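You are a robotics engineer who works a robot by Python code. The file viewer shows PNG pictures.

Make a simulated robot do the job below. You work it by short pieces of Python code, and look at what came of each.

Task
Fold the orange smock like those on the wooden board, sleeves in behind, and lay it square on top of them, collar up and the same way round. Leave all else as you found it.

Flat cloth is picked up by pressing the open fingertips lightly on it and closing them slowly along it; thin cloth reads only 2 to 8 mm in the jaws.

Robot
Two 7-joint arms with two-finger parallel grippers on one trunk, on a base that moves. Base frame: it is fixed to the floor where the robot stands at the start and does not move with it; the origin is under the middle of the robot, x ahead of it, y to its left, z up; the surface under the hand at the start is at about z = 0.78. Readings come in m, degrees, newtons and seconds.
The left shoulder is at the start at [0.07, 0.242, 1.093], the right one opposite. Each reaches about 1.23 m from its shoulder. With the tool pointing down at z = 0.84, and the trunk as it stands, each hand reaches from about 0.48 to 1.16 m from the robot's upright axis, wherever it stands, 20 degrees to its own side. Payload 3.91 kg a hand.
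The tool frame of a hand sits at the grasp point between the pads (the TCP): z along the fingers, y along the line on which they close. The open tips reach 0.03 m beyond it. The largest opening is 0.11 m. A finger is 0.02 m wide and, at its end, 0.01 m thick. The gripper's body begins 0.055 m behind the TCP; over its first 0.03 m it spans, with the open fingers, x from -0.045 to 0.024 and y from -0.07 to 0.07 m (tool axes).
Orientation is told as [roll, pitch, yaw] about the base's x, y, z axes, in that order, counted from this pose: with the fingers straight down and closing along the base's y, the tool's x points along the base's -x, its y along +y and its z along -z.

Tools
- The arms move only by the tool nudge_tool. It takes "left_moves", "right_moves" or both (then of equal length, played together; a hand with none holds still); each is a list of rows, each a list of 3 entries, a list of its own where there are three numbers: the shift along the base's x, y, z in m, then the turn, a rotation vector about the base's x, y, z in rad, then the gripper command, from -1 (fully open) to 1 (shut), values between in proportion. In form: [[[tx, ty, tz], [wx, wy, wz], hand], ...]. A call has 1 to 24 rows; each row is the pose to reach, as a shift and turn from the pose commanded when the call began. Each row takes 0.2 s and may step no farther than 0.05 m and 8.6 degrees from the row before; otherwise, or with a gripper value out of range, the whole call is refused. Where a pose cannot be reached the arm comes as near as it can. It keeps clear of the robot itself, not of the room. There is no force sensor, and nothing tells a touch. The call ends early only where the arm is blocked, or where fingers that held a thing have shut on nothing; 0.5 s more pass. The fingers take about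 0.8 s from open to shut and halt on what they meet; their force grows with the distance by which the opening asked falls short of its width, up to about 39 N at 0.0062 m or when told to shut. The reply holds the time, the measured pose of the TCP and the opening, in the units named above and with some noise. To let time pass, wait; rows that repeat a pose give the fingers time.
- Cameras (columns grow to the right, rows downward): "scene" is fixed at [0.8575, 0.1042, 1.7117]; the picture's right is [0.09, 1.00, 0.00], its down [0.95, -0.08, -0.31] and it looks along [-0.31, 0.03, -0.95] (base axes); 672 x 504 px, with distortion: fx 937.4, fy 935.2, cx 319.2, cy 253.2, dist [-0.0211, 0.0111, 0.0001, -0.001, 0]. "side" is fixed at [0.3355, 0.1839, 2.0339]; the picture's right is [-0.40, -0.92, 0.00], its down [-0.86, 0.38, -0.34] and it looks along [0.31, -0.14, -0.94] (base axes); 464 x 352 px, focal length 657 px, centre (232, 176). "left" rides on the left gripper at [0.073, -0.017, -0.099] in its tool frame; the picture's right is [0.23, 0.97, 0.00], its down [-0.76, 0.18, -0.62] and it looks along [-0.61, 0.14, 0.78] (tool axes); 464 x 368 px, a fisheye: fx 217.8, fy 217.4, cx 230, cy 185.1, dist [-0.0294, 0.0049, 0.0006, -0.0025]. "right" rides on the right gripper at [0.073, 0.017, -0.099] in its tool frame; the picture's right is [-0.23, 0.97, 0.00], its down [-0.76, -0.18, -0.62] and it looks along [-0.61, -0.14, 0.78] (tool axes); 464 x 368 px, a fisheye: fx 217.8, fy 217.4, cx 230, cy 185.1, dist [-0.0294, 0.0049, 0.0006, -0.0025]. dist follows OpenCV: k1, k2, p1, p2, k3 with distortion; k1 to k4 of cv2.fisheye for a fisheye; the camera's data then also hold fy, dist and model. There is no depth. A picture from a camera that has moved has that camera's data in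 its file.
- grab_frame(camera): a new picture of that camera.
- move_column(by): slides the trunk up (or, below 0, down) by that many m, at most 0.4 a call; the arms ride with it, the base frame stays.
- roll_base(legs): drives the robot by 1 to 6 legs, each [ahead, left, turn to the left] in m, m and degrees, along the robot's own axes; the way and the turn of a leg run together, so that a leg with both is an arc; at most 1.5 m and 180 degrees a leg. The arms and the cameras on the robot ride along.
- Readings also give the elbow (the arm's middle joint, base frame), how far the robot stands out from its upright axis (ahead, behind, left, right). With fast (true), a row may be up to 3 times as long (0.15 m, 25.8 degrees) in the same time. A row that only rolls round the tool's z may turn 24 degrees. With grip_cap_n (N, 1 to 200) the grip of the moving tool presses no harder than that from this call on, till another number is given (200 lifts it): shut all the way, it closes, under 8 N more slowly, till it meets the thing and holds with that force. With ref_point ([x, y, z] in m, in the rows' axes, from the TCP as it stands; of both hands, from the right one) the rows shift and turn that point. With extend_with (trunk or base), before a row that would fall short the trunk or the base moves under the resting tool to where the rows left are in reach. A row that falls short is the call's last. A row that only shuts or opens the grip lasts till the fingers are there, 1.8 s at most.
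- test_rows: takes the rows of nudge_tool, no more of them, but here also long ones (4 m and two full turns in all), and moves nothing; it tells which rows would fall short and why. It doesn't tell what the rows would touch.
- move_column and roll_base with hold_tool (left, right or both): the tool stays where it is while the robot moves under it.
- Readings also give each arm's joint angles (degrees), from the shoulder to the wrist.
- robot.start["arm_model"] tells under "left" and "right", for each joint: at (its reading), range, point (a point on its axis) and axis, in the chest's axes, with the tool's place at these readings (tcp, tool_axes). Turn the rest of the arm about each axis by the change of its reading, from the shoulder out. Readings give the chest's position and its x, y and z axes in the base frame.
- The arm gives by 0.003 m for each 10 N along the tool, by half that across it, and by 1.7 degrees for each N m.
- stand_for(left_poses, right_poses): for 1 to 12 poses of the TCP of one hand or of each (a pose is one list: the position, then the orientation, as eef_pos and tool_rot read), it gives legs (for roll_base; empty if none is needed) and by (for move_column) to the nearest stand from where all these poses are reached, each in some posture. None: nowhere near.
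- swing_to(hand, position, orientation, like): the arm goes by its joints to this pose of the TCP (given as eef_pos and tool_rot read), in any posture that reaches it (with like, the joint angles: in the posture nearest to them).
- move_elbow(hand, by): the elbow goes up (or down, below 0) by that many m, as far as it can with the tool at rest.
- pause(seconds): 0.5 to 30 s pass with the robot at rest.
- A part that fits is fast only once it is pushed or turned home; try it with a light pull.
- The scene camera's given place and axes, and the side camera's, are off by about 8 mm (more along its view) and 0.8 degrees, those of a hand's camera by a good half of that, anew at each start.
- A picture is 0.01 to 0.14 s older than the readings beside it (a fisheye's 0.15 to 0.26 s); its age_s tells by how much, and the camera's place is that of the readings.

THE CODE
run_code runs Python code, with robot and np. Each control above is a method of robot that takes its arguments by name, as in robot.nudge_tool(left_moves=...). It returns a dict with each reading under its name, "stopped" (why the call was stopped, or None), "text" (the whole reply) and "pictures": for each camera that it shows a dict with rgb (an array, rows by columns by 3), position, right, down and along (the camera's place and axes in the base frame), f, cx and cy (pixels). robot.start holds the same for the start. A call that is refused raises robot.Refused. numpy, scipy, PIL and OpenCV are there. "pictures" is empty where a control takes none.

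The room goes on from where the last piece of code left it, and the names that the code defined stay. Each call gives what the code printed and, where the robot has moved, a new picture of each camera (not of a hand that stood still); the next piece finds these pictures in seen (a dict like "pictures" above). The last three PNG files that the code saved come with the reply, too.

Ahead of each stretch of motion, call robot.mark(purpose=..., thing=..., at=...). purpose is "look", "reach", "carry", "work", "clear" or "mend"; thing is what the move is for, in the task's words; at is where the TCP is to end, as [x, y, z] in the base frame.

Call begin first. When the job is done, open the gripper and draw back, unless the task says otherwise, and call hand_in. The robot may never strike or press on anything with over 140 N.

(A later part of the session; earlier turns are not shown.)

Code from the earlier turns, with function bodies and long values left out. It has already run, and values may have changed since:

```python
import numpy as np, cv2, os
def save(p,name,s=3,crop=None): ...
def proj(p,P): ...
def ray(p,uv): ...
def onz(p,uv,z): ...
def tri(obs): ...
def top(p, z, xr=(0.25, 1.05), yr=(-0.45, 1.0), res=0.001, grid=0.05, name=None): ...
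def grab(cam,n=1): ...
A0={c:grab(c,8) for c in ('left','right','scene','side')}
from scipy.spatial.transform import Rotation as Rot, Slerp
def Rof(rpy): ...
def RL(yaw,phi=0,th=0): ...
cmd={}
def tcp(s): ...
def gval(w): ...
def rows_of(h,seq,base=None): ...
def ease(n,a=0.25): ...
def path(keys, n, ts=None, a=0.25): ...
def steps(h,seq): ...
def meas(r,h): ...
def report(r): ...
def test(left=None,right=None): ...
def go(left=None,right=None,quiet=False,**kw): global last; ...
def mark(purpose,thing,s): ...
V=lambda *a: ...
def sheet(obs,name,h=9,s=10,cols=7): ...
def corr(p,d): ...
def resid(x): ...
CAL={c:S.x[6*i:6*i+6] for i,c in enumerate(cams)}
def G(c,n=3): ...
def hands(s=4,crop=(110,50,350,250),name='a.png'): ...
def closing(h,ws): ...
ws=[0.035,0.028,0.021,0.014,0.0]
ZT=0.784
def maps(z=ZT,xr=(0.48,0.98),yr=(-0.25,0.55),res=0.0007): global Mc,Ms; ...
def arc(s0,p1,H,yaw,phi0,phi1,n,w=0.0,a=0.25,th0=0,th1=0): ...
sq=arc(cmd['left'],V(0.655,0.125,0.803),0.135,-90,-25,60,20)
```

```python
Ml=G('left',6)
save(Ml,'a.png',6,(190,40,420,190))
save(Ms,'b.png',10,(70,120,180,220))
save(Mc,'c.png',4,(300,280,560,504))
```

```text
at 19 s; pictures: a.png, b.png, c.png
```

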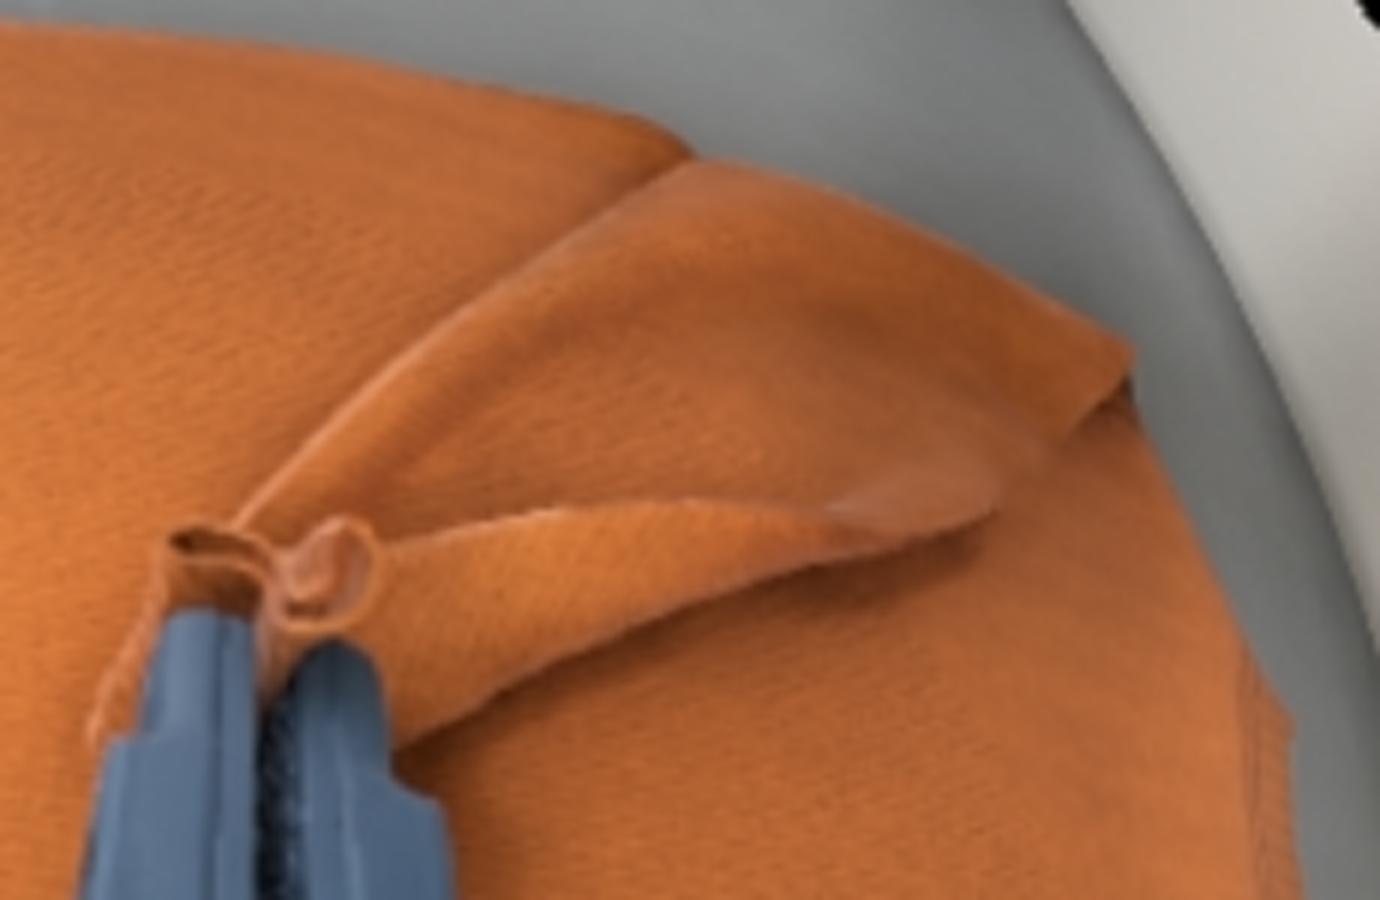

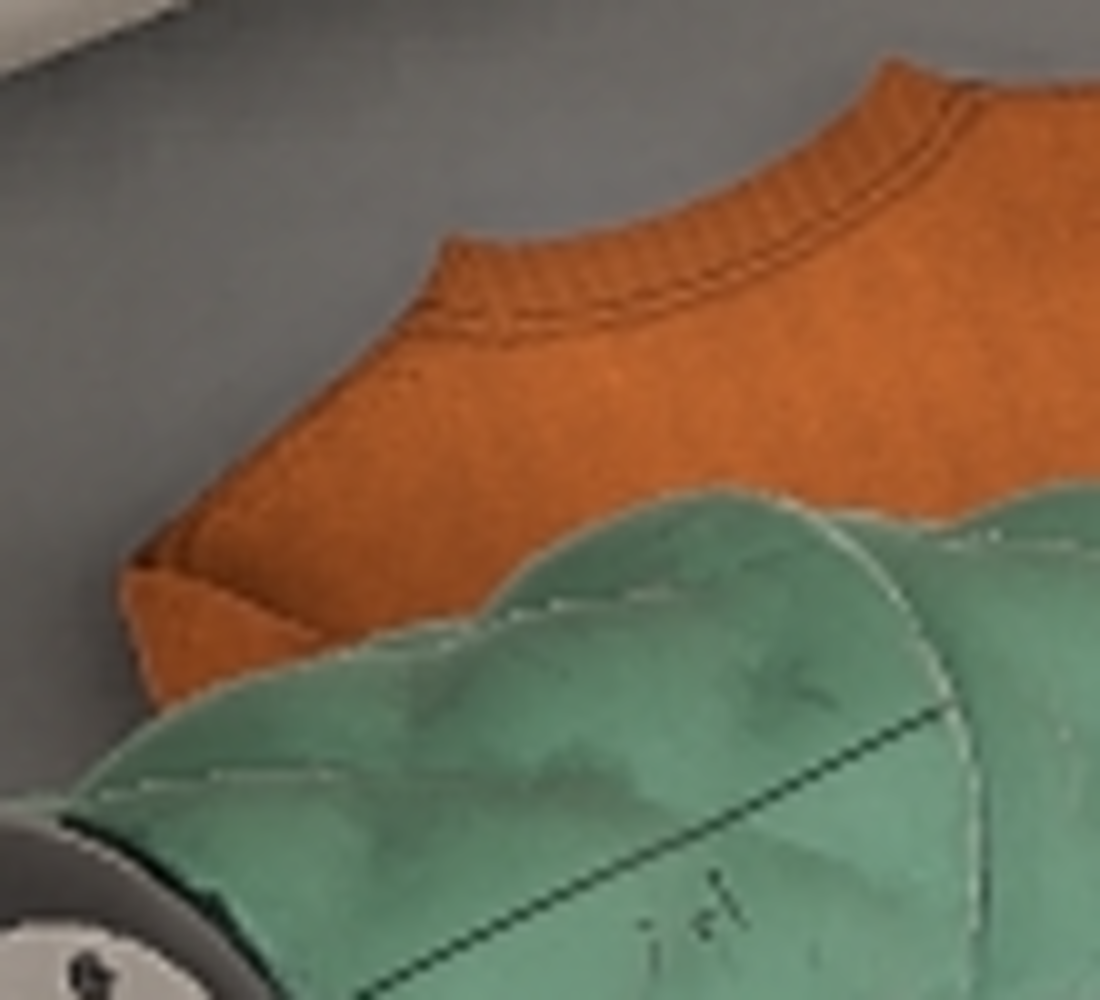

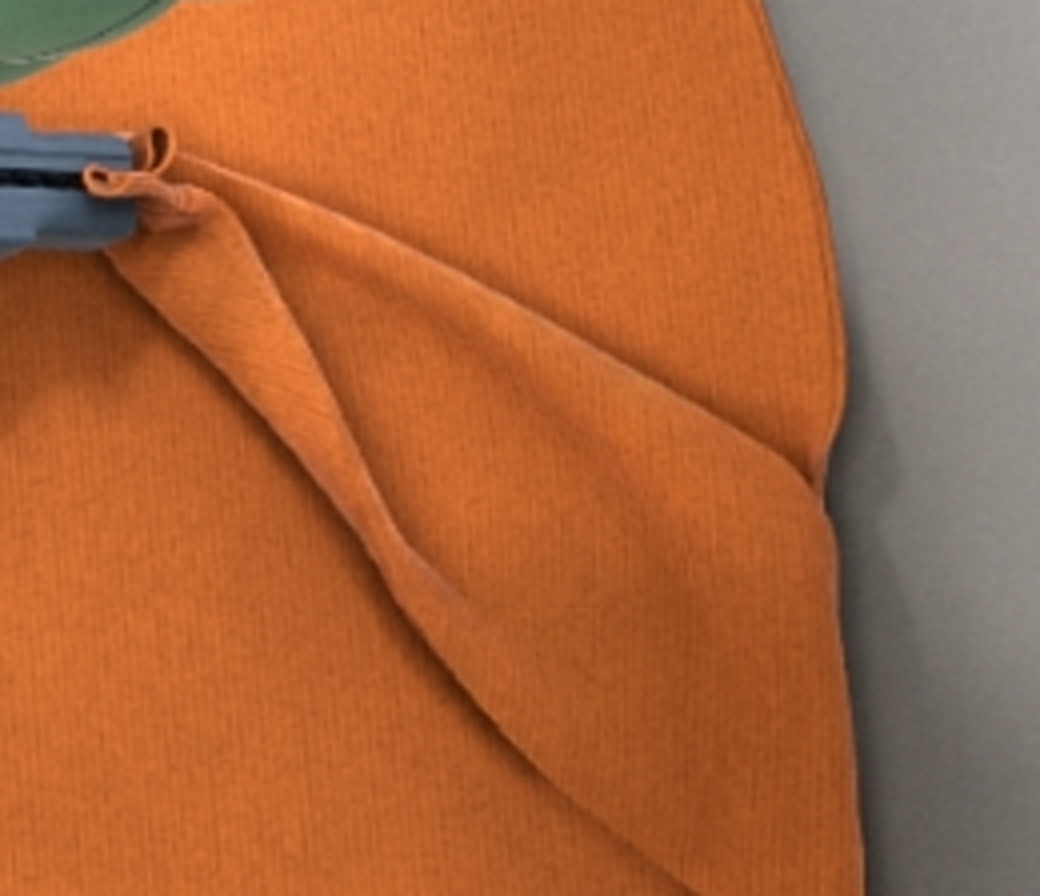

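```python
def px(u,v,s,x0,y0): return (x0+u/s-.5,y0+v/s-.5)
print('shoulder loop',tri([(Ml,px(1133,348,6,190,40)),(Ms,px(122,572,10,70,120))]))
print('pit',tri([(Ml,px(695,160,6,190,40)),(Mc,px(812,485,4,300,280))]))
print('curl',tri([(Ml,px(830,515,6,190,40)),(Mc,px(405,545,4,300,280))]))
for z in (0.79,0.80,0.81,0.82):
    print(z,onz(Ml,px(880,215,6,190,40),z).round(3),onz(Mc,px(845,700,4,300,280),z).round(3))
# stack, from the start picture with the fitted mount
q=corr(A0['left'],CAL['left'])
for z in (0.78,0.786,0.792):
    print('board',z,[onz(q,px(u,v,7,300,15),z)[:2].round(3) for u,v in ((543,104),(150,945),(668,1162))])
for z in (0.81,0.82,0.83):
    print('blue',z,[onz(q,px(u,v,7,300,15),z)[:2].round(3) for u,v in ((680,255),(402,850),(790,1070),(1040,620),(455,935),(745,1060))])
print('wall',[onz(q,px(u,v,7,300,15),0.78)[:2].round(3) for u,v in ((1040,575),(745,1140),(670,1255))])
```

```text
shoulder loop (array([0.85814428, 0.28356497, 0.79847735]), [array([0.7, 0.4]), array([-0.1,  0.6])])
pit (array([0.73520219, 0.28782428, 0.78968916]), [array([1.1, 1. ]), array([ 0.8, -1.8])])
curl (array([0.74426448, 0.18548534, 0.79778176]), [array([0.1, 0.1]), array([ 0.1, -0.1])])
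0.79 [0.785 0.299 0.79 ] [0.789 0.288 0.79 ]
0.8 [0.774 0.282 0.8  ] [0.79  0.286 0.8  ]
0.81 [0.764 0.264 0.81 ] [0.79  0.284 0.81 ]
0.82 [0.754 0.247 0.82 ] [0.791 0.282 0.82 ]
board 0.78 [array([0.435, 0.639]), array([0.663, 0.625]), array([0.675, 0.842])]
board 0.786 [array([0.437, 0.636]), array([0.661, 0.622]), array([0.672, 0.834])]
board 0.792 [array([0.439, 0.632]), array([0.658, 0.618]), array([0.67 , 0.826])]
blue 0.81 [array([0.456, 0.665]), array([0.61 , 0.657]), array([0.62, 0.83]), array([0.462, 0.842]), array([0.624, 0.683]), array([0.624, 0.808])]
blue 0.82 [array([0.459, 0.657]), array([0.608, 0.649]), array([0.617, 0.816]), array([0.465, 0.827]), array([0.621, 0.674]), array([0.621, 0.794])]
blue 0.83 [array([0.462, 0.648]), array([0.605, 0.641]), array([0.614, 0.802]), array([0.468, 0.812]), array([0.618, 0.665]), array([0.617, 0.781])]
wall [array([0.442, 0.876]), array([0.658, 0.873]), array([0.707, 0.875])]
at 19 s; pictures: none, as the robot has not moved
```

```python
e=(V(0.652,0.032,0.812),RL(-90,35),0.0)
sq=path([cmd['left'],(V(0.654,0.08,0.822),RL(-90,48),0.0),e],8,a=0.35)
print(steps('left',sq),test(left=sq))
mark('work','fold the left side of the orange smock in',e)
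r=go(left=sq)
maps(z=0.79)
```

```text
(np.float64(0.0166), np.float64(4.29)) every row is in reach
t 21.2 stopped None out [0.72, 0.27, 0.43, 0.79] chest [0.0099, -0.0029, 1.0917]
left tip [0.6512 0.0309 0.814 ] err mm [-0.8 -1.1  2. ] rot err [-0.1  0.1 -0. ] w 0.0032 elbow [0.582, 0.345, 1.238] q [107.9, 14.3, -120.1, 108.4, 97.8, -95.6, -2.6]
right tip [ 0.653  -0.2013  0.7862] err mm [-1.  -2.3  2.2] rot err [0.1 0.1 0. ] w 0.0032 elbow [0.351, -0.698, 1.007] q [71.8, 61.0, -80.0, 120.0, 93.0, -67.9, -34.6]
at 21 s; pictures: scene, left, side, a.png, b.png
```

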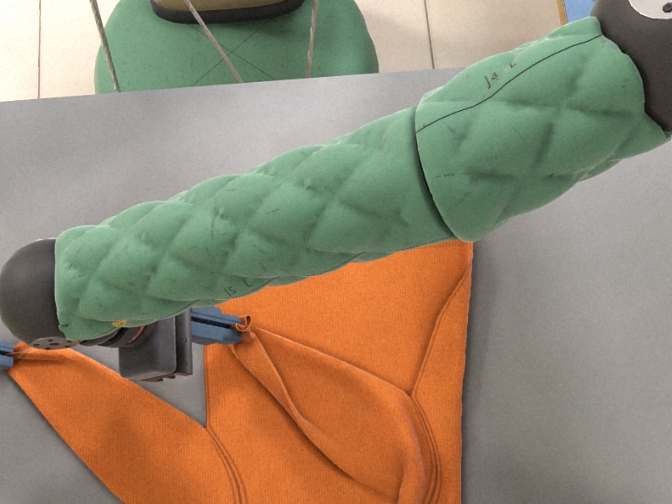

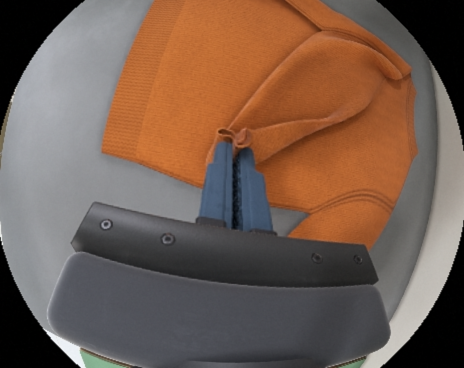

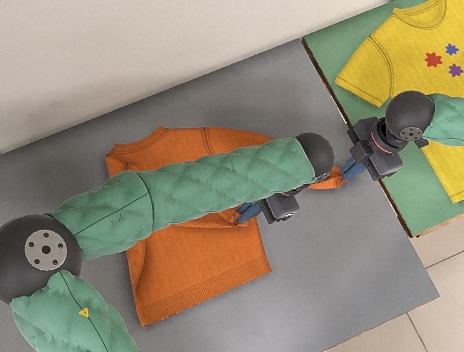

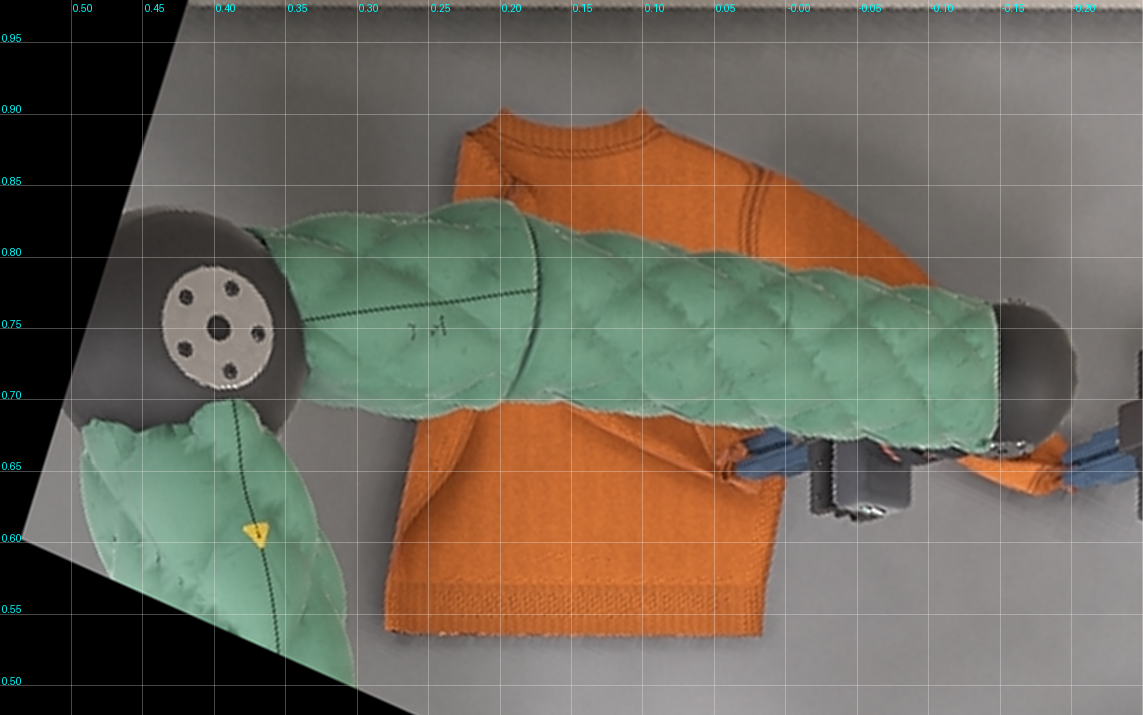

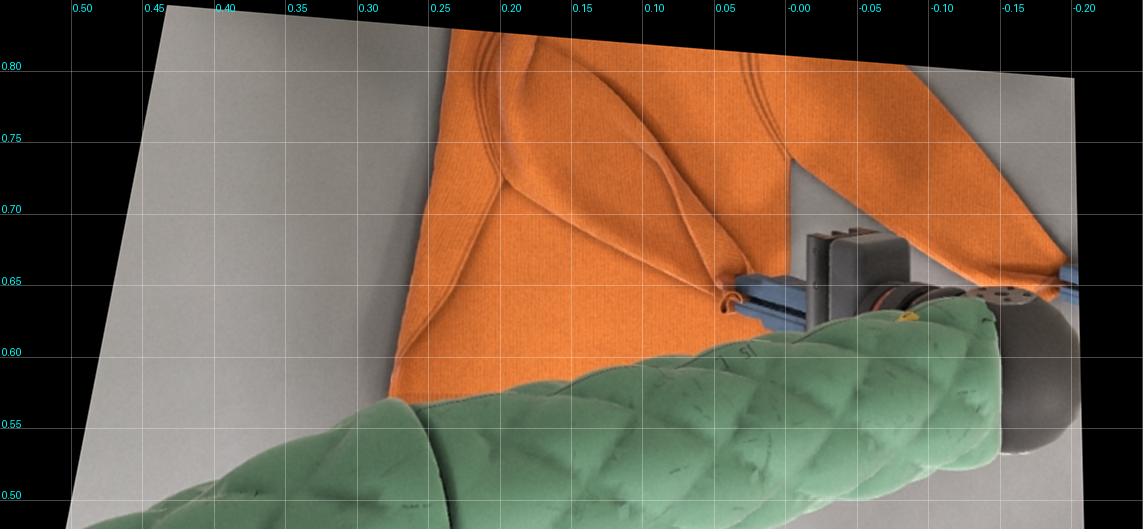

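```python
e=(V(0.722,-0.008,0.818),RL(-78,25),0.0)
sq=path([cmd['left'],(V(0.688,0.012,0.826),RL(-84,30),0.0),e],7,a=0.35)
print(steps('left',sq),test(left=sq))
mark('work','fold the left side of the orange smock in',e)
r=go(left=sq)
maps(z=0.79)
```

```text
(np.float64(0.016), np.float64(3.17)) every row is in reach
t 23.0 stopped None out [0.78, 0.27, 0.42, 0.79] chest [0.0102, -0.0032, 1.0924]
left tip [ 0.7209 -0.0094  0.8199] err mm [-1.1 -1.4  1.9] rot err [ 0.1 -0.2 -0. ] w 0.0032 elbow [0.586, 0.342, 1.227] q [106.3, 14.1, -117.1, 99.5, 97.7, -89.9, 2.1]
right tip [ 0.6529 -0.2013  0.7863] err mm [-1.1 -2.3  2.3] rot err [0.2 0.1 0. ] w 0.0032 elbow [0.351, -0.698, 1.007] q [71.8, 61.0, -80.1, 120.1, 92.9, -67.9, -34.6]
at 23 s; pictures: scene, left, side, a.png, b.png
```

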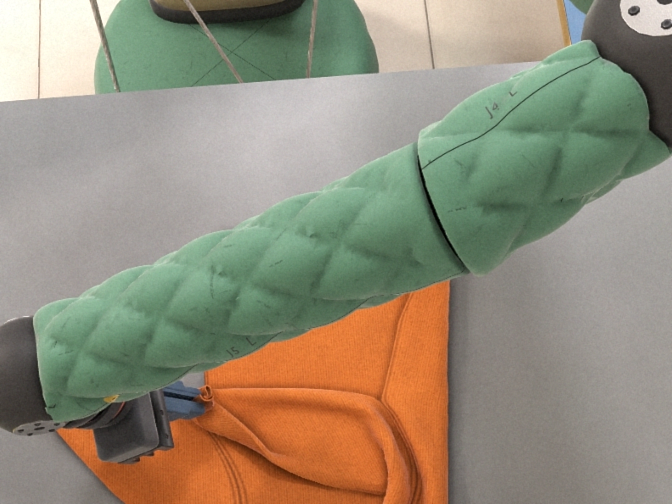

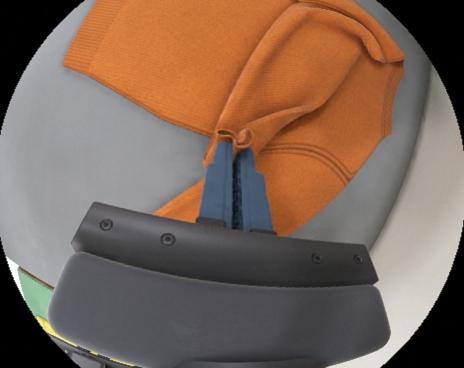

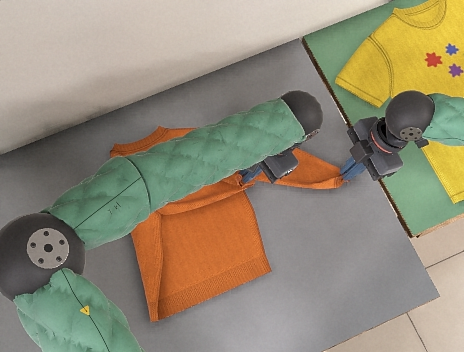

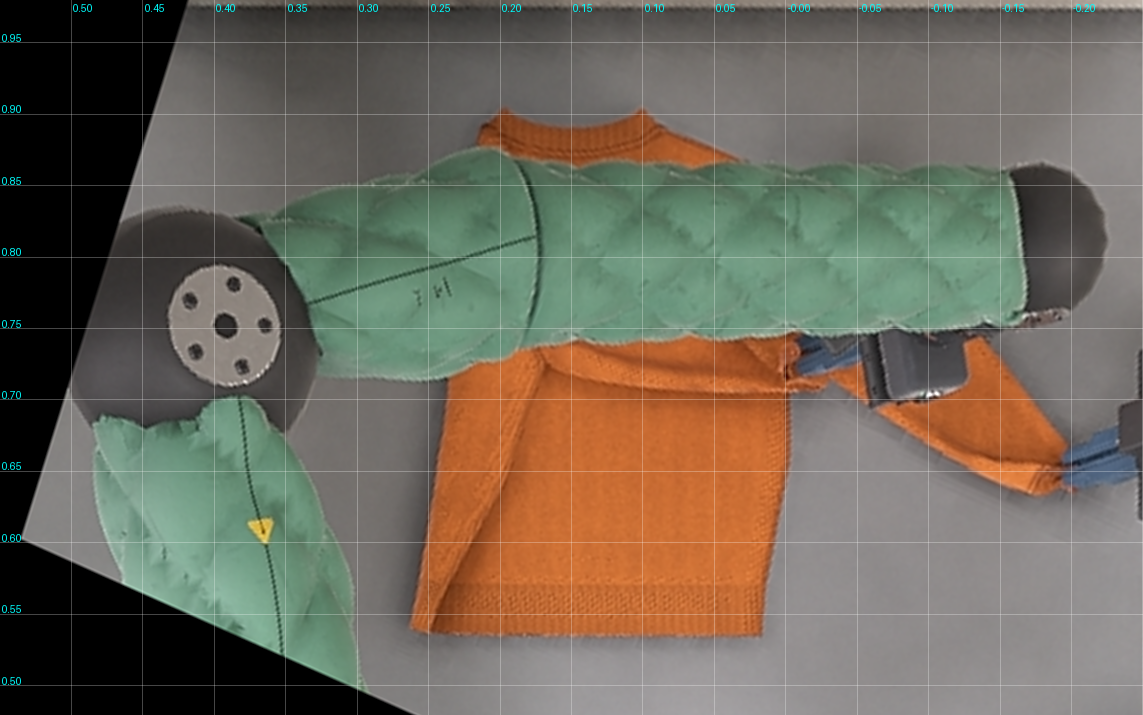

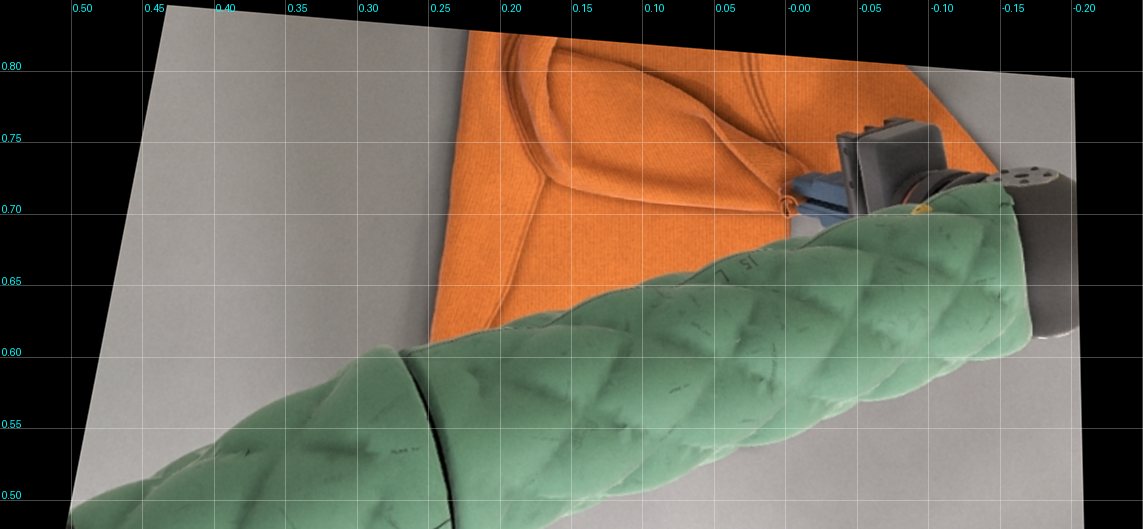

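```python
def arc2(s0,s1,H,n,a=0.25):
    u=np.clip(ease(n,a),0,1); sl=Slerp([0,1],Rot.concatenate([s0[1],s1[1]])); out=[]
    for t in u:
        c=(1-np.cos(np.pi*t))/2; p=s0[0]+(s1[0]-s0[0])*c+V(0,0,H*np.sin(np.pi*t))
        out.append((p,sl(t),s0[2]+(s1[2]-s0[2])*t))
    return out
Rz=lambda d: Rot.from_euler('z',d,degrees=True)
e=(V(0.635,0.128,0.80),Rz(40)*RL(-90,-25),0.0)
sq=arc2(cmd['left'],e,0.065,13)
print(steps('left',sq),test(left=sq))
mark('work','fold the left sleeve of the orange smock down the back',e)
r=go(left=sq)
maps(z=0.79)
```

```text
(np.float64(0.0267), np.float64(5.35)) every row is in reach
t 26.2 stopped None out [0.72, 0.27, 0.75, 0.78] chest [0.0087, -0.0005, 1.0917]
left tip [0.6341 0.127  0.8014] err mm [-0.9 -1.   1.4] rot err [ 0.  -0.2  0.1] w 0.0032 elbow [0.416, 0.657, 1.141] q [100.3, 53.5, -113.3, 130.4, 70.6, -52.7, 32.9]
right tip [ 0.653  -0.2012  0.7862] err mm [-1.  -2.2  2.2] rot err [0.  0.1 0. ] w 0.0032 elbow [0.351, -0.698, 1.007] q [71.7, 61.1, -80.0, 119.8, 93.1, -67.9, -34.9]
at 26 s; pictures: scene, left, side, a.png, b.png
```

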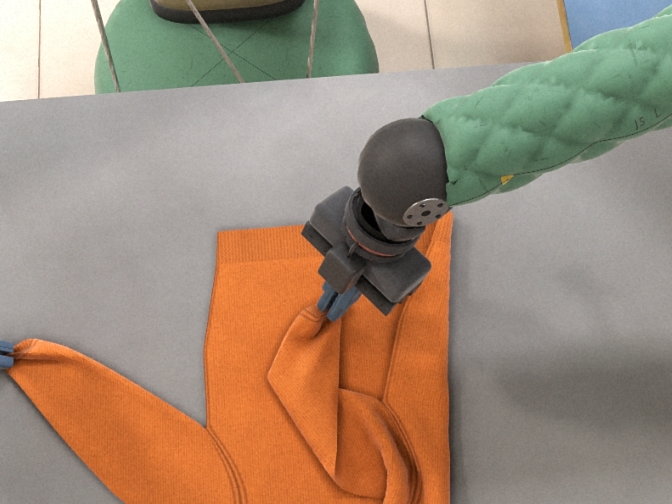

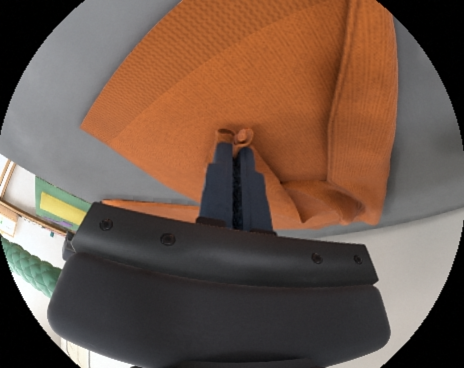

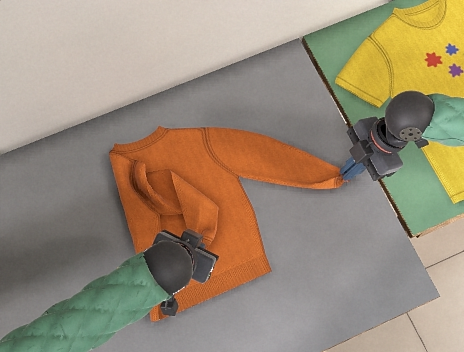

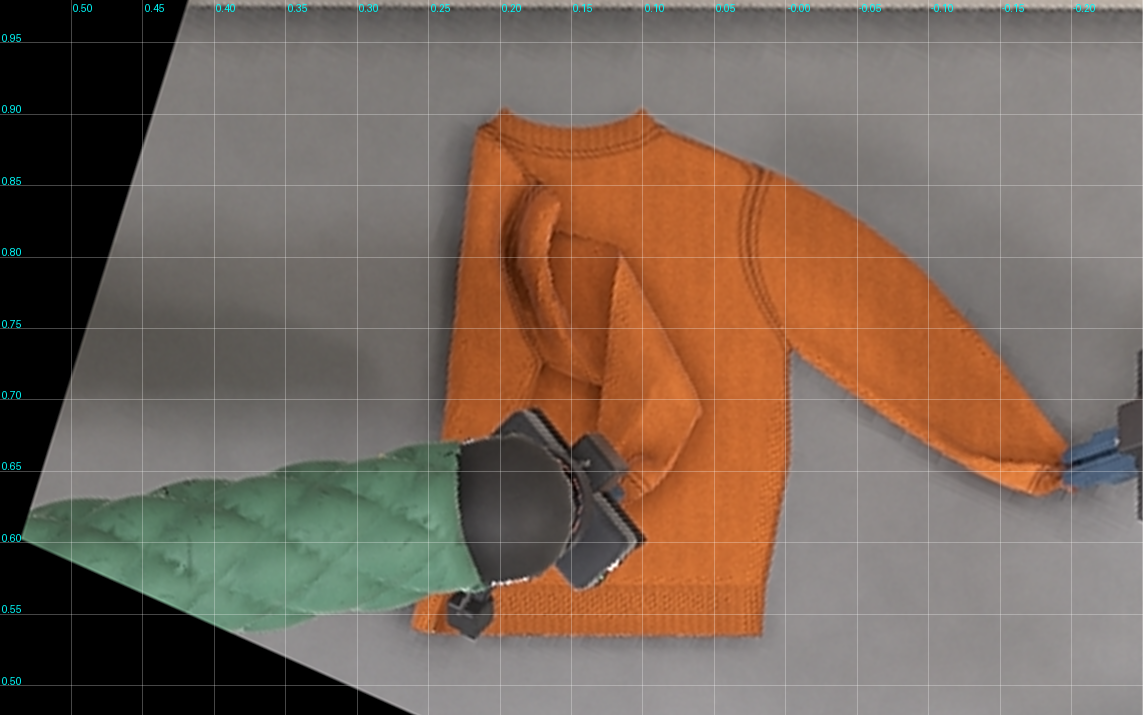

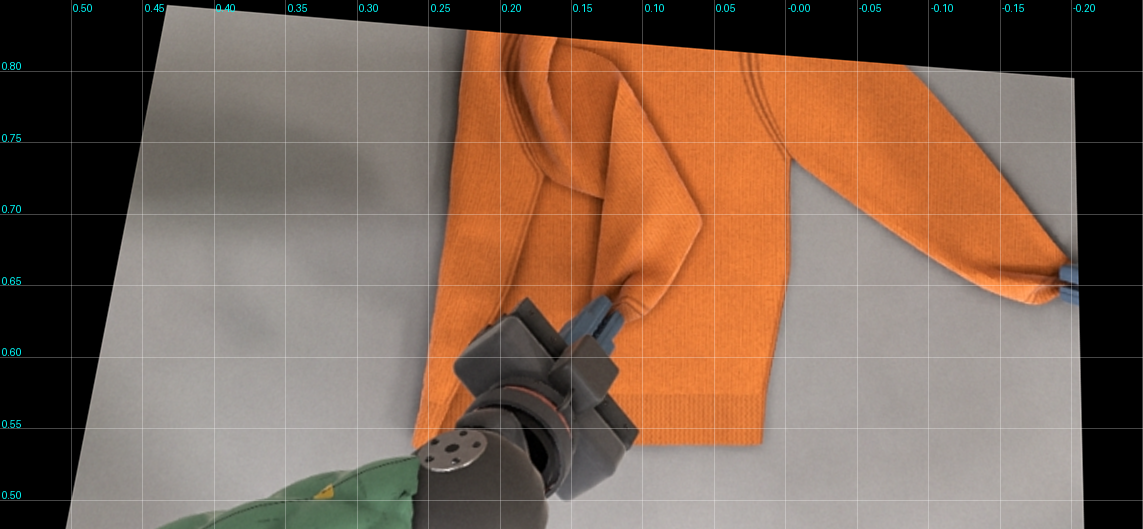

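```python
Rc=cmd['left'][1]
e=(V(0.617,0.170,0.797),Rc,0.0)
sq=path([cmd['left'],(V(0.626,0.150,0.808),Rc,0.0),e],5,a=0.4)
mark('work','fold the left sleeve of the orange smock down the back',e)
r=go(left=sq,quiet=True)
o=(V(0.617,0.170,0.799),Rc,0.036)
up=(V(0.565,0.235,0.86),RL(-30,-8),0.036)
sq=[o]+path([o,(V(0.612,0.176,0.812),Rc,0.036),(V(0.60,0.19,0.84),Rc,0.036),up],9,ts=[0,2.5,4.5,9])
mark('clear','the left cuff of the orange smock',up)
r=go(left=sq)
maps(z=0.79); Ml=G('left',5); save(Ml,'c.png',3)
```

```text
t 30.5 stopped None out [0.72, 0.27, 0.79, 0.78] chest [0.0082, -0.0, 1.0918]
left tip [0.564  0.234  0.8618] err mm [-1.  -1.   1.8] rot err [-0.1 -0.3 -0. ] w 0.0363 elbow [0.337, 0.707, 1.173] q [109.8, 62.6, -113.6, 132.9, 95.1, -71.8, 37.4]
right tip [ 0.653  -0.2011  0.7863] err mm [-1.  -2.1  2.3] rot err [0.  0.1 0. ] w 0.0032 elbow [0.351, -0.698, 1.007] q [71.7, 61.0, -80.1, 119.8, 93.1, -67.9, -34.9]
at 31 s; pictures: scene, left, side, a.png, b.png, c.png
```

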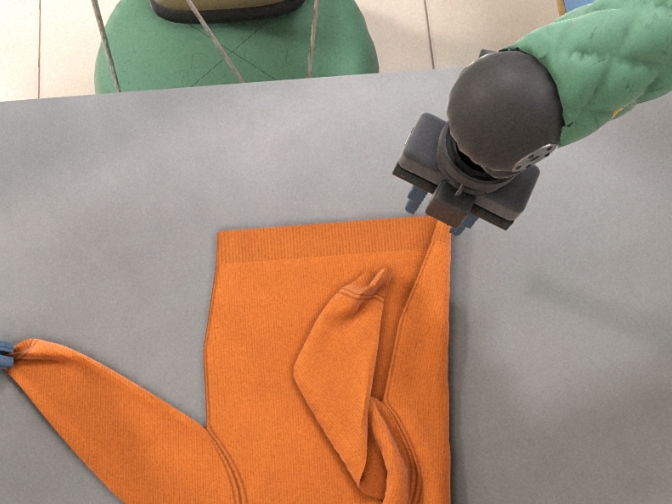

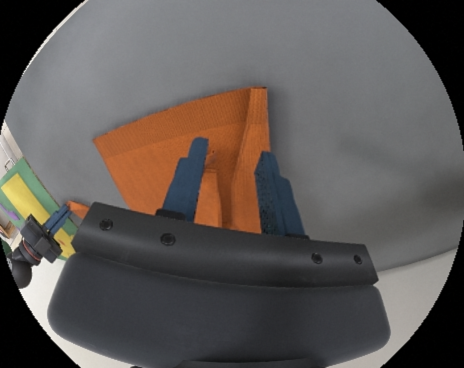

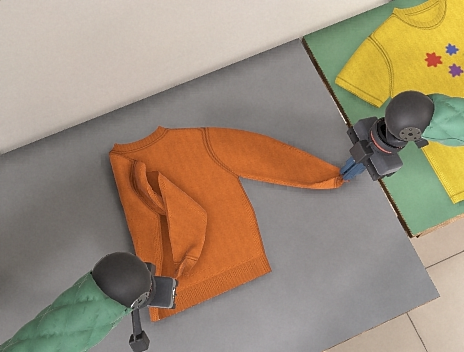

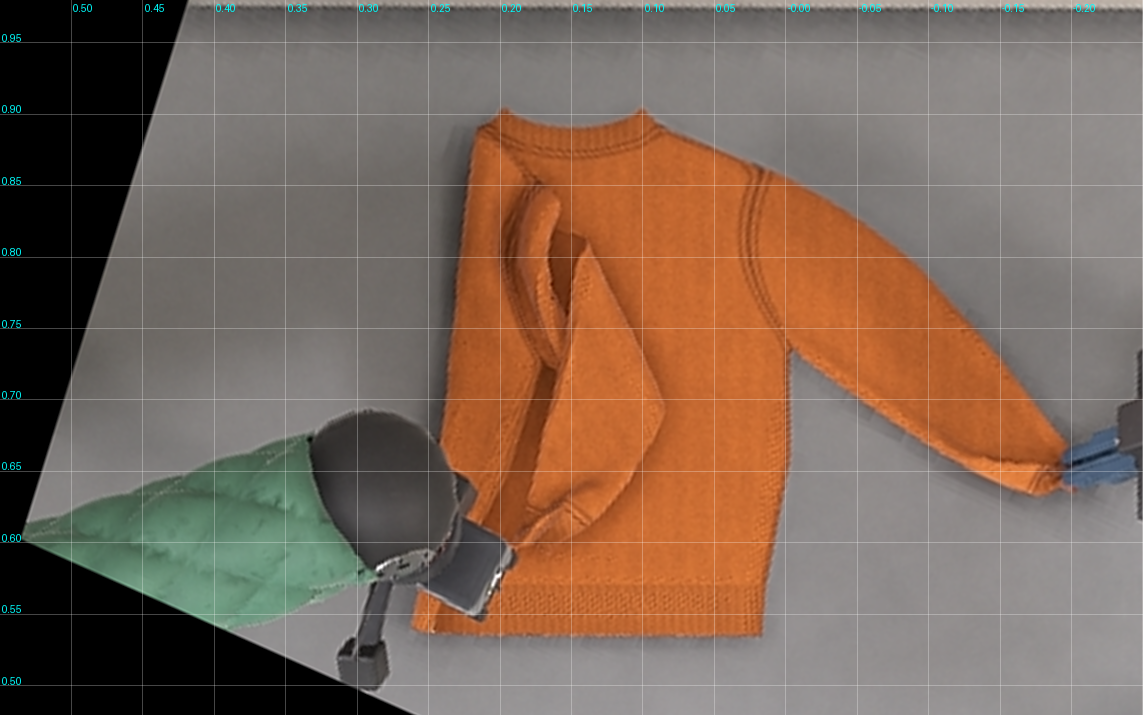

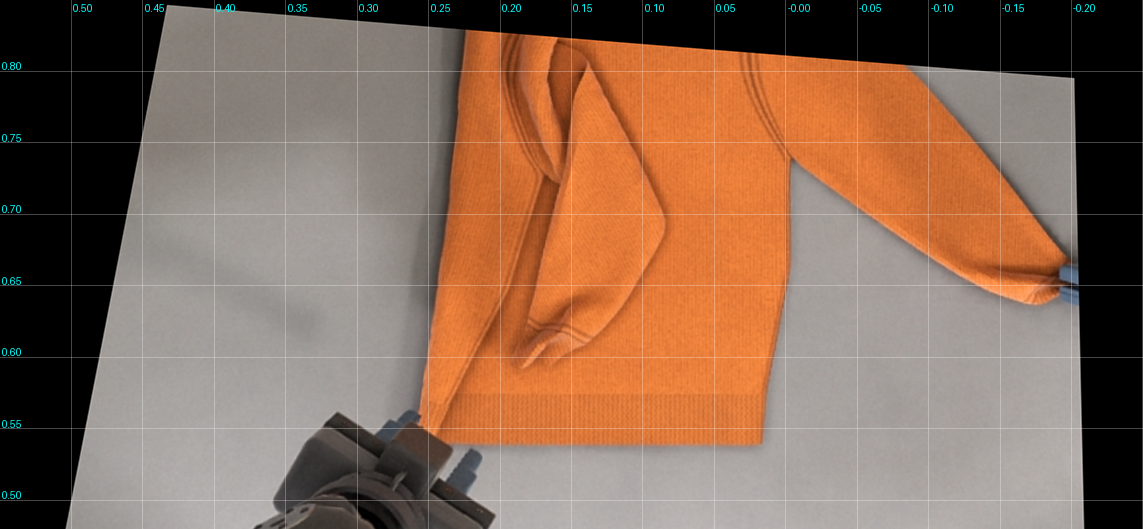

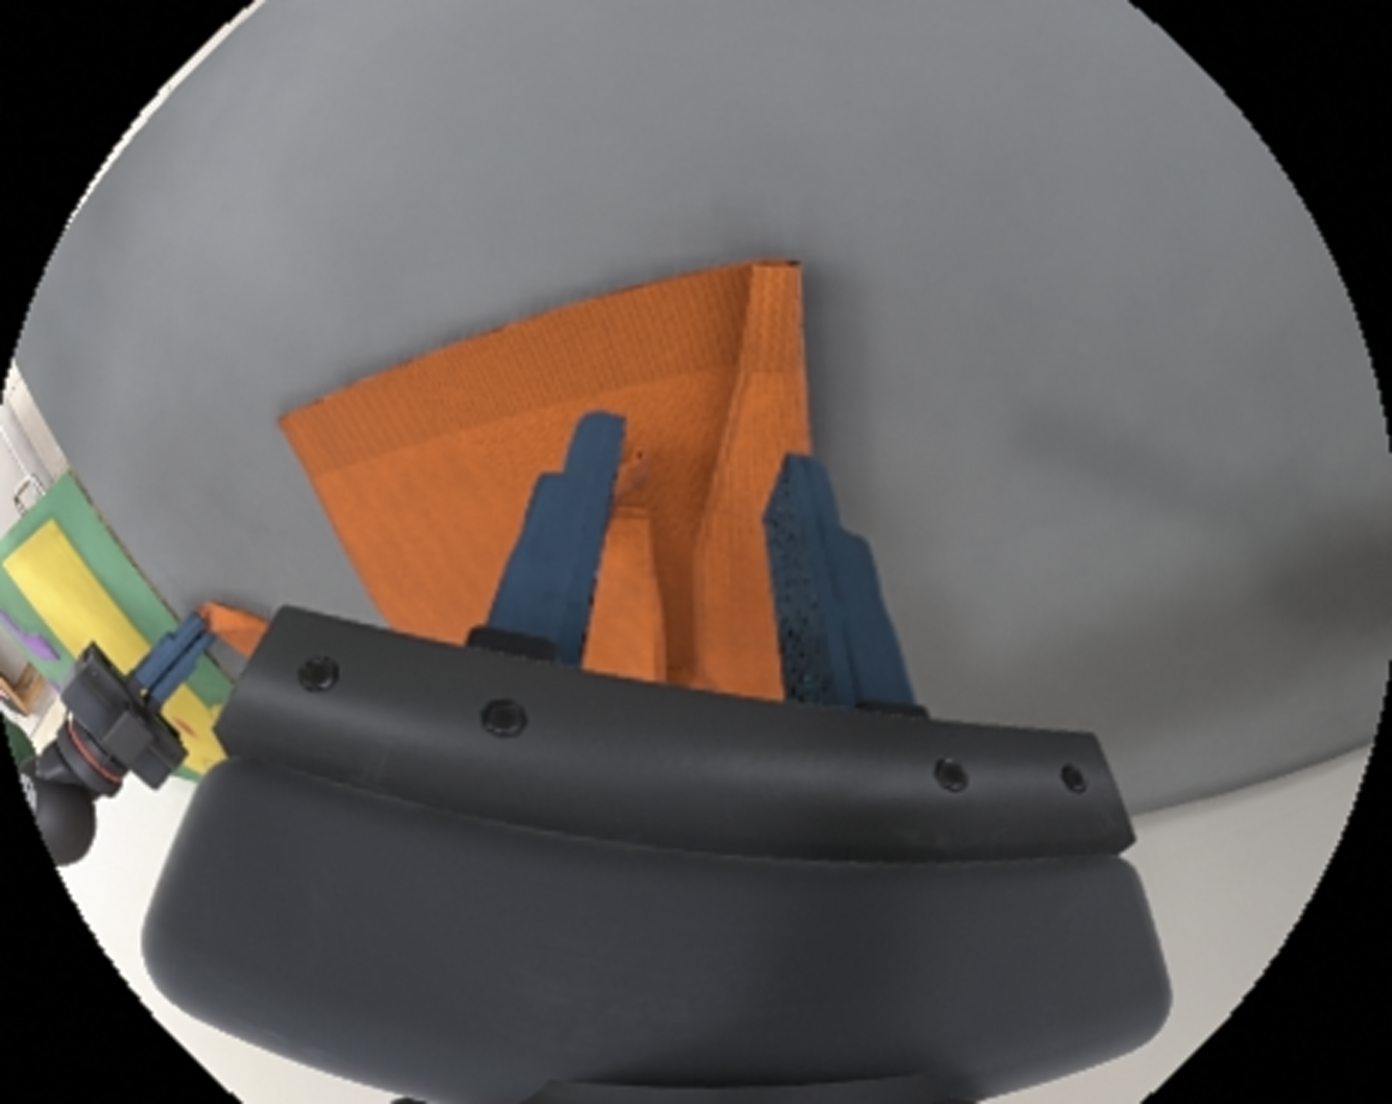

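```python
save(Ml,'a.png',12,(215,70,295,140))
save(Ms,'b.png',8,(100,120,230,330))
save(Mc,'c.png',4,(280,200,480,504))
```

```text
at 31 s; pictures: a.png, b.png, c.png
```

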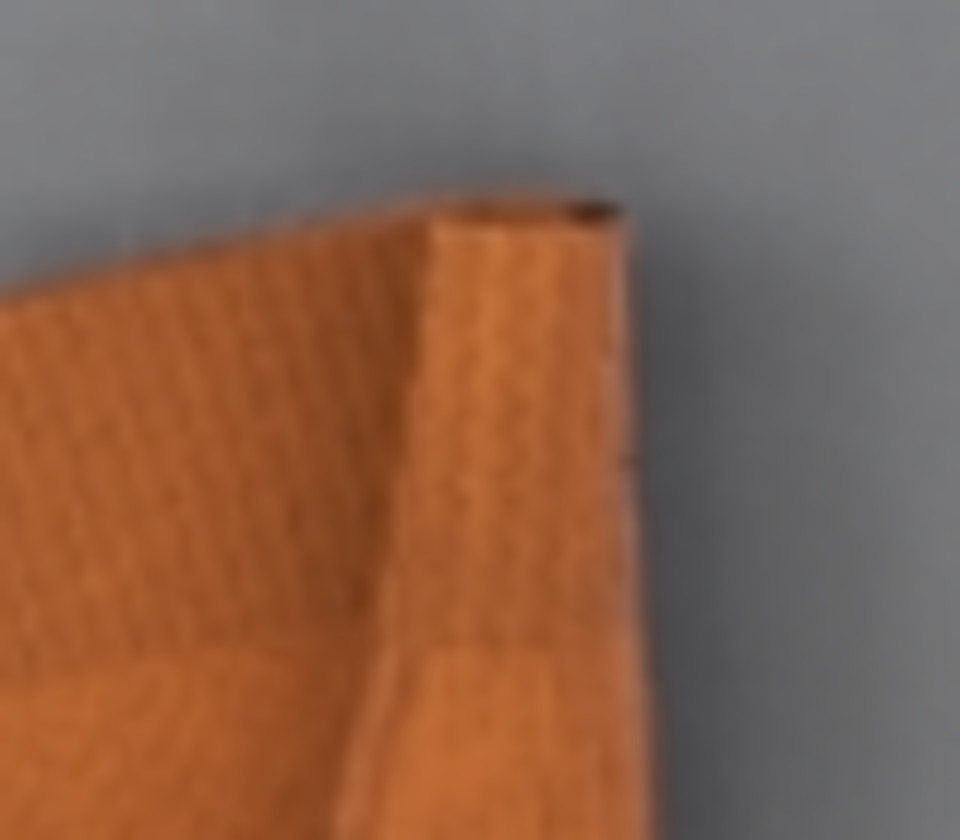

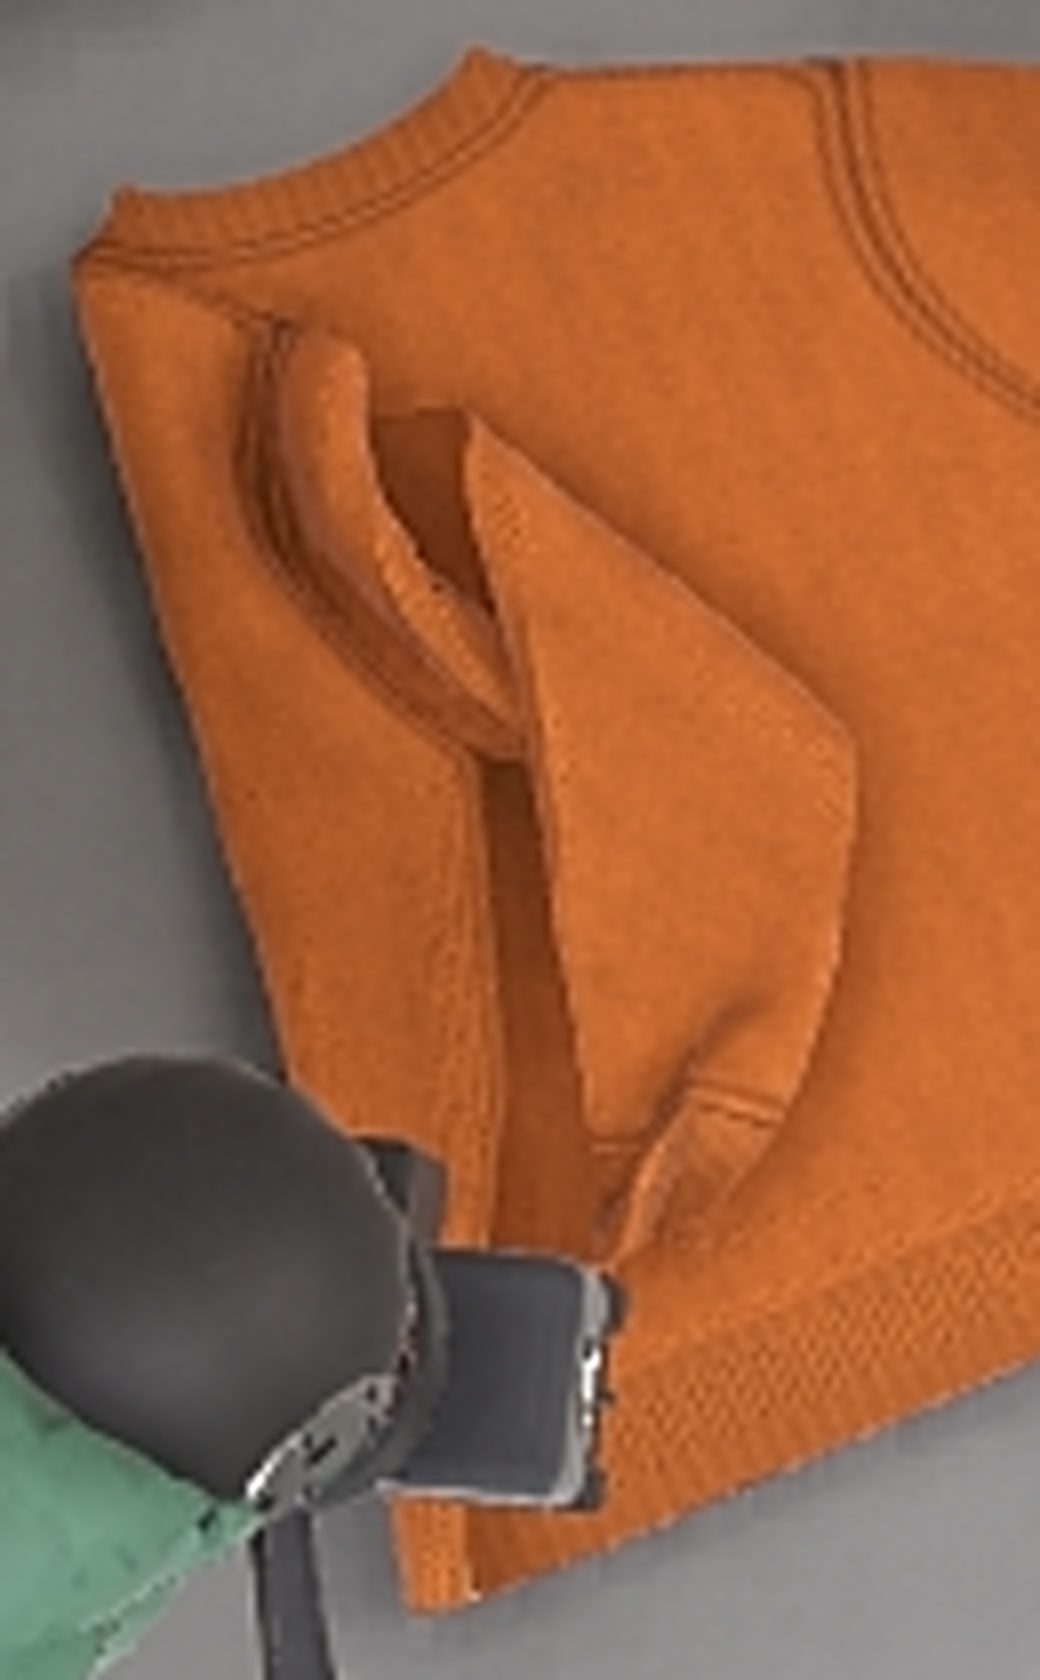

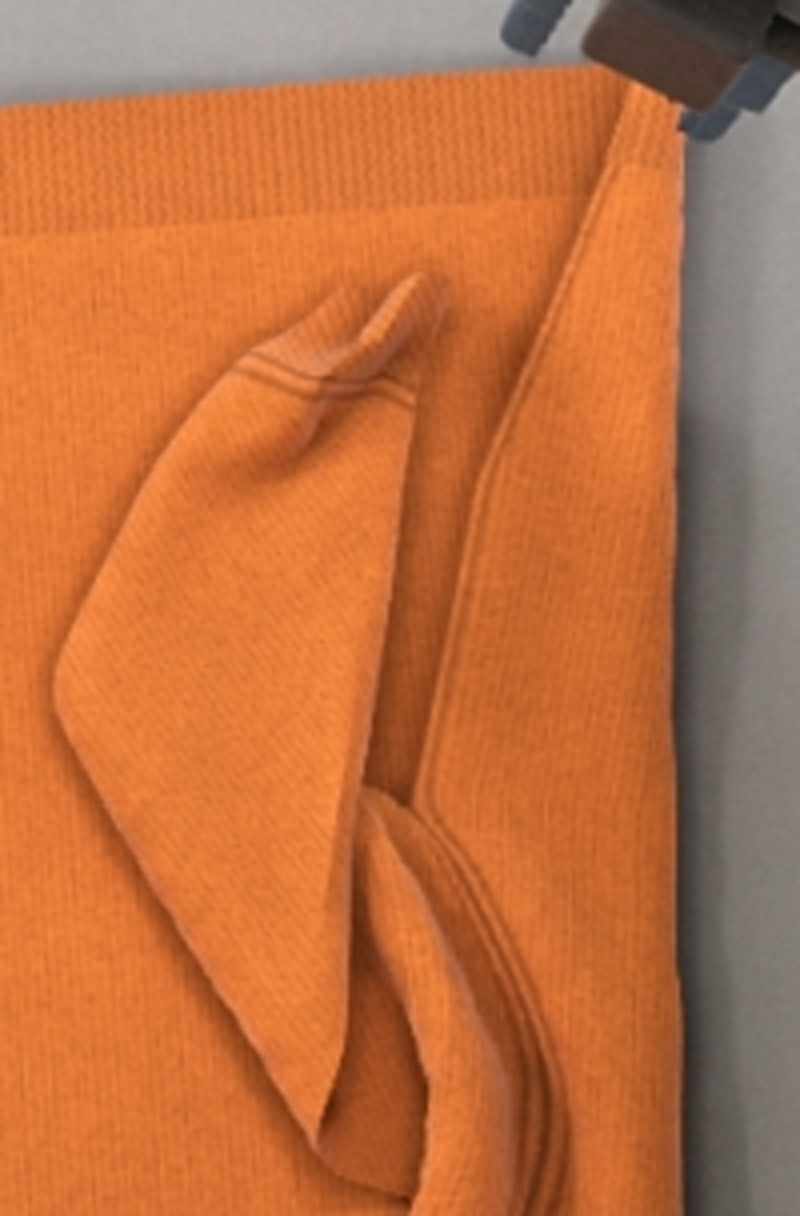

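```python
L=lambda u,v:(Ml,px(u,v,12,215,70)); Sd=lambda u,v:(Ms,px(u,v,8,100,120)); C=lambda u,v:(Mc,px(u,v,4,280,200))
print('corner',tri([L(432,218),Sd(470,1595)]))
print('outer',tri([L(625,215),Sd(412,1612)]))
print('ribend',tri([L(388,650),C(607,165)]))
print('pit',tri([Sd(478,757),C(415,805)]))
print('sleevetip',tri([Sd(467,420),C(315,1143)]))
print('sleevecorner',tri([Sd(857,755),C(55,690)]))
print('kink',tri([Sd(503,1090),C(478,478)]))
# photo-consistent height map from the two fixed cameras
def hmap(Ms,Mc,xr,yr,zs=np.arange(0.778,0.83,0.002),res=0.001,sig=4):
    cs=[]
    for z in zs:
        a=top(Ms,z,xr,yr,res,grid=0).astype(np.float32).sum(2); b=top(Mc,z,xr,yr,res,grid=0).astype(np.float32).sum(2)
        f=lambda im:(lambda l:cv2.GaussianBlur(l,(0,0),1.5)-cv2.GaussianBlur(l,(0,0),6))(np.log(im+20))
        a=f(a);b=f(b); g=lambda im:cv2.GaussianBlur(im,(0,0),sig)
        cs.append(g(a*b)/np.sqrt(g(a*a)*g(b*b)+1e-9))
    cs=np.array(cs); return zs[cs.argmax(0)],cs.max(0)
H,Cf=hmap(Ms,Mc,(0.52,0.83),(0.05,0.28))
for x in (0.80,0.78,0.76,0.74,0.72,0.69,0.66,0.63):
    i=int((0.83-x)/0.001); print(x,[(int(round((H[i,j]-0.78)*1000)) if Cf[i,j]>0.75 else None) for j in range(20,200,10)])
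print('y',[round(0.28-j*0.001,2) for j in range(20,200,10)])
```

```text
corner (array([0.53950607, 0.24822064, 0.78375498]), [array([0.4, 0.4]), array([0.2, 0.2])])
outer (array([0.54253919, 0.2626027 , 0.78091476]), [array([-0.2, -0.1]), array([-0.1, -0.1])])
ribend (array([0.56982708, 0.23616413, 0.79652859]), [array([-0.9, -0.2]), array([0.9, 0.3])])
pit (array([0.72721882, 0.17063699, 0.78852877]), [array([-0.,  0.]), array([-0.1, -0. ])])
sleevetip (array([0.80637435, 0.13951502, 0.79837185]), [array([ 0.5, -0.1]), array([1. , 0.1])])
sleevecorner (array([0.6909136 , 0.08484419, 0.7838917 ]), [array([-0.,  0.]), array([-0.1, -0. ])])
kink (array([0.64695939, 0.19542047, 0.78910236]), [array([ 0.4, -0.1]), array([0.8, 0.1])])
0.8 [None, 6, None, -2, -2, 2, 4, 4, 4, 20, 22, None, None, 16, None, None, None, None]
0.78 [2, 0, -2, -2, 4, 4, 6, 6, 8, 12, 14, 48, 46, 16, 14, 20, None, None]
0.76 [-2, 0, -2, -2, None, None, 10, 6, 14, 14, 16, 18, 22, 20, 14, 14, 24, 6]
0.74 [-2, -2, -2, -2, None, None, 10, 10, 8, 10, 12, 14, 10, None, 16, 14, 14, None]
0.72 [-2, 48, -2, -2, 14, None, None, 8, 6, 6, 8, 16, 48, None, None, 18, 12, 14]
0.69 [48, None, -2, -2, 42, None, None, 10, 12, 34, 42, 18, None, None, None, None, None, 12]
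0.66 [None, None, None, 22, None, 48, 14, 14, None, 12, 16, None, None, 10, None, 12, 12, 8]
0.63 [None, None, None, None, None, 10, 14, -2, 22, 12, 10, 10, 14, 12, 12, 10, None, None]
y [0.26, 0.25, 0.24, 0.23, 0.22, 0.21, 0.2, 0.19, 0.18, 0.17, 0.16, 0.15, 0.14, 0.13, 0.12, 0.11, 0.1, 0.09]
at 31 s; pictures: none, as the robot has not moved
```

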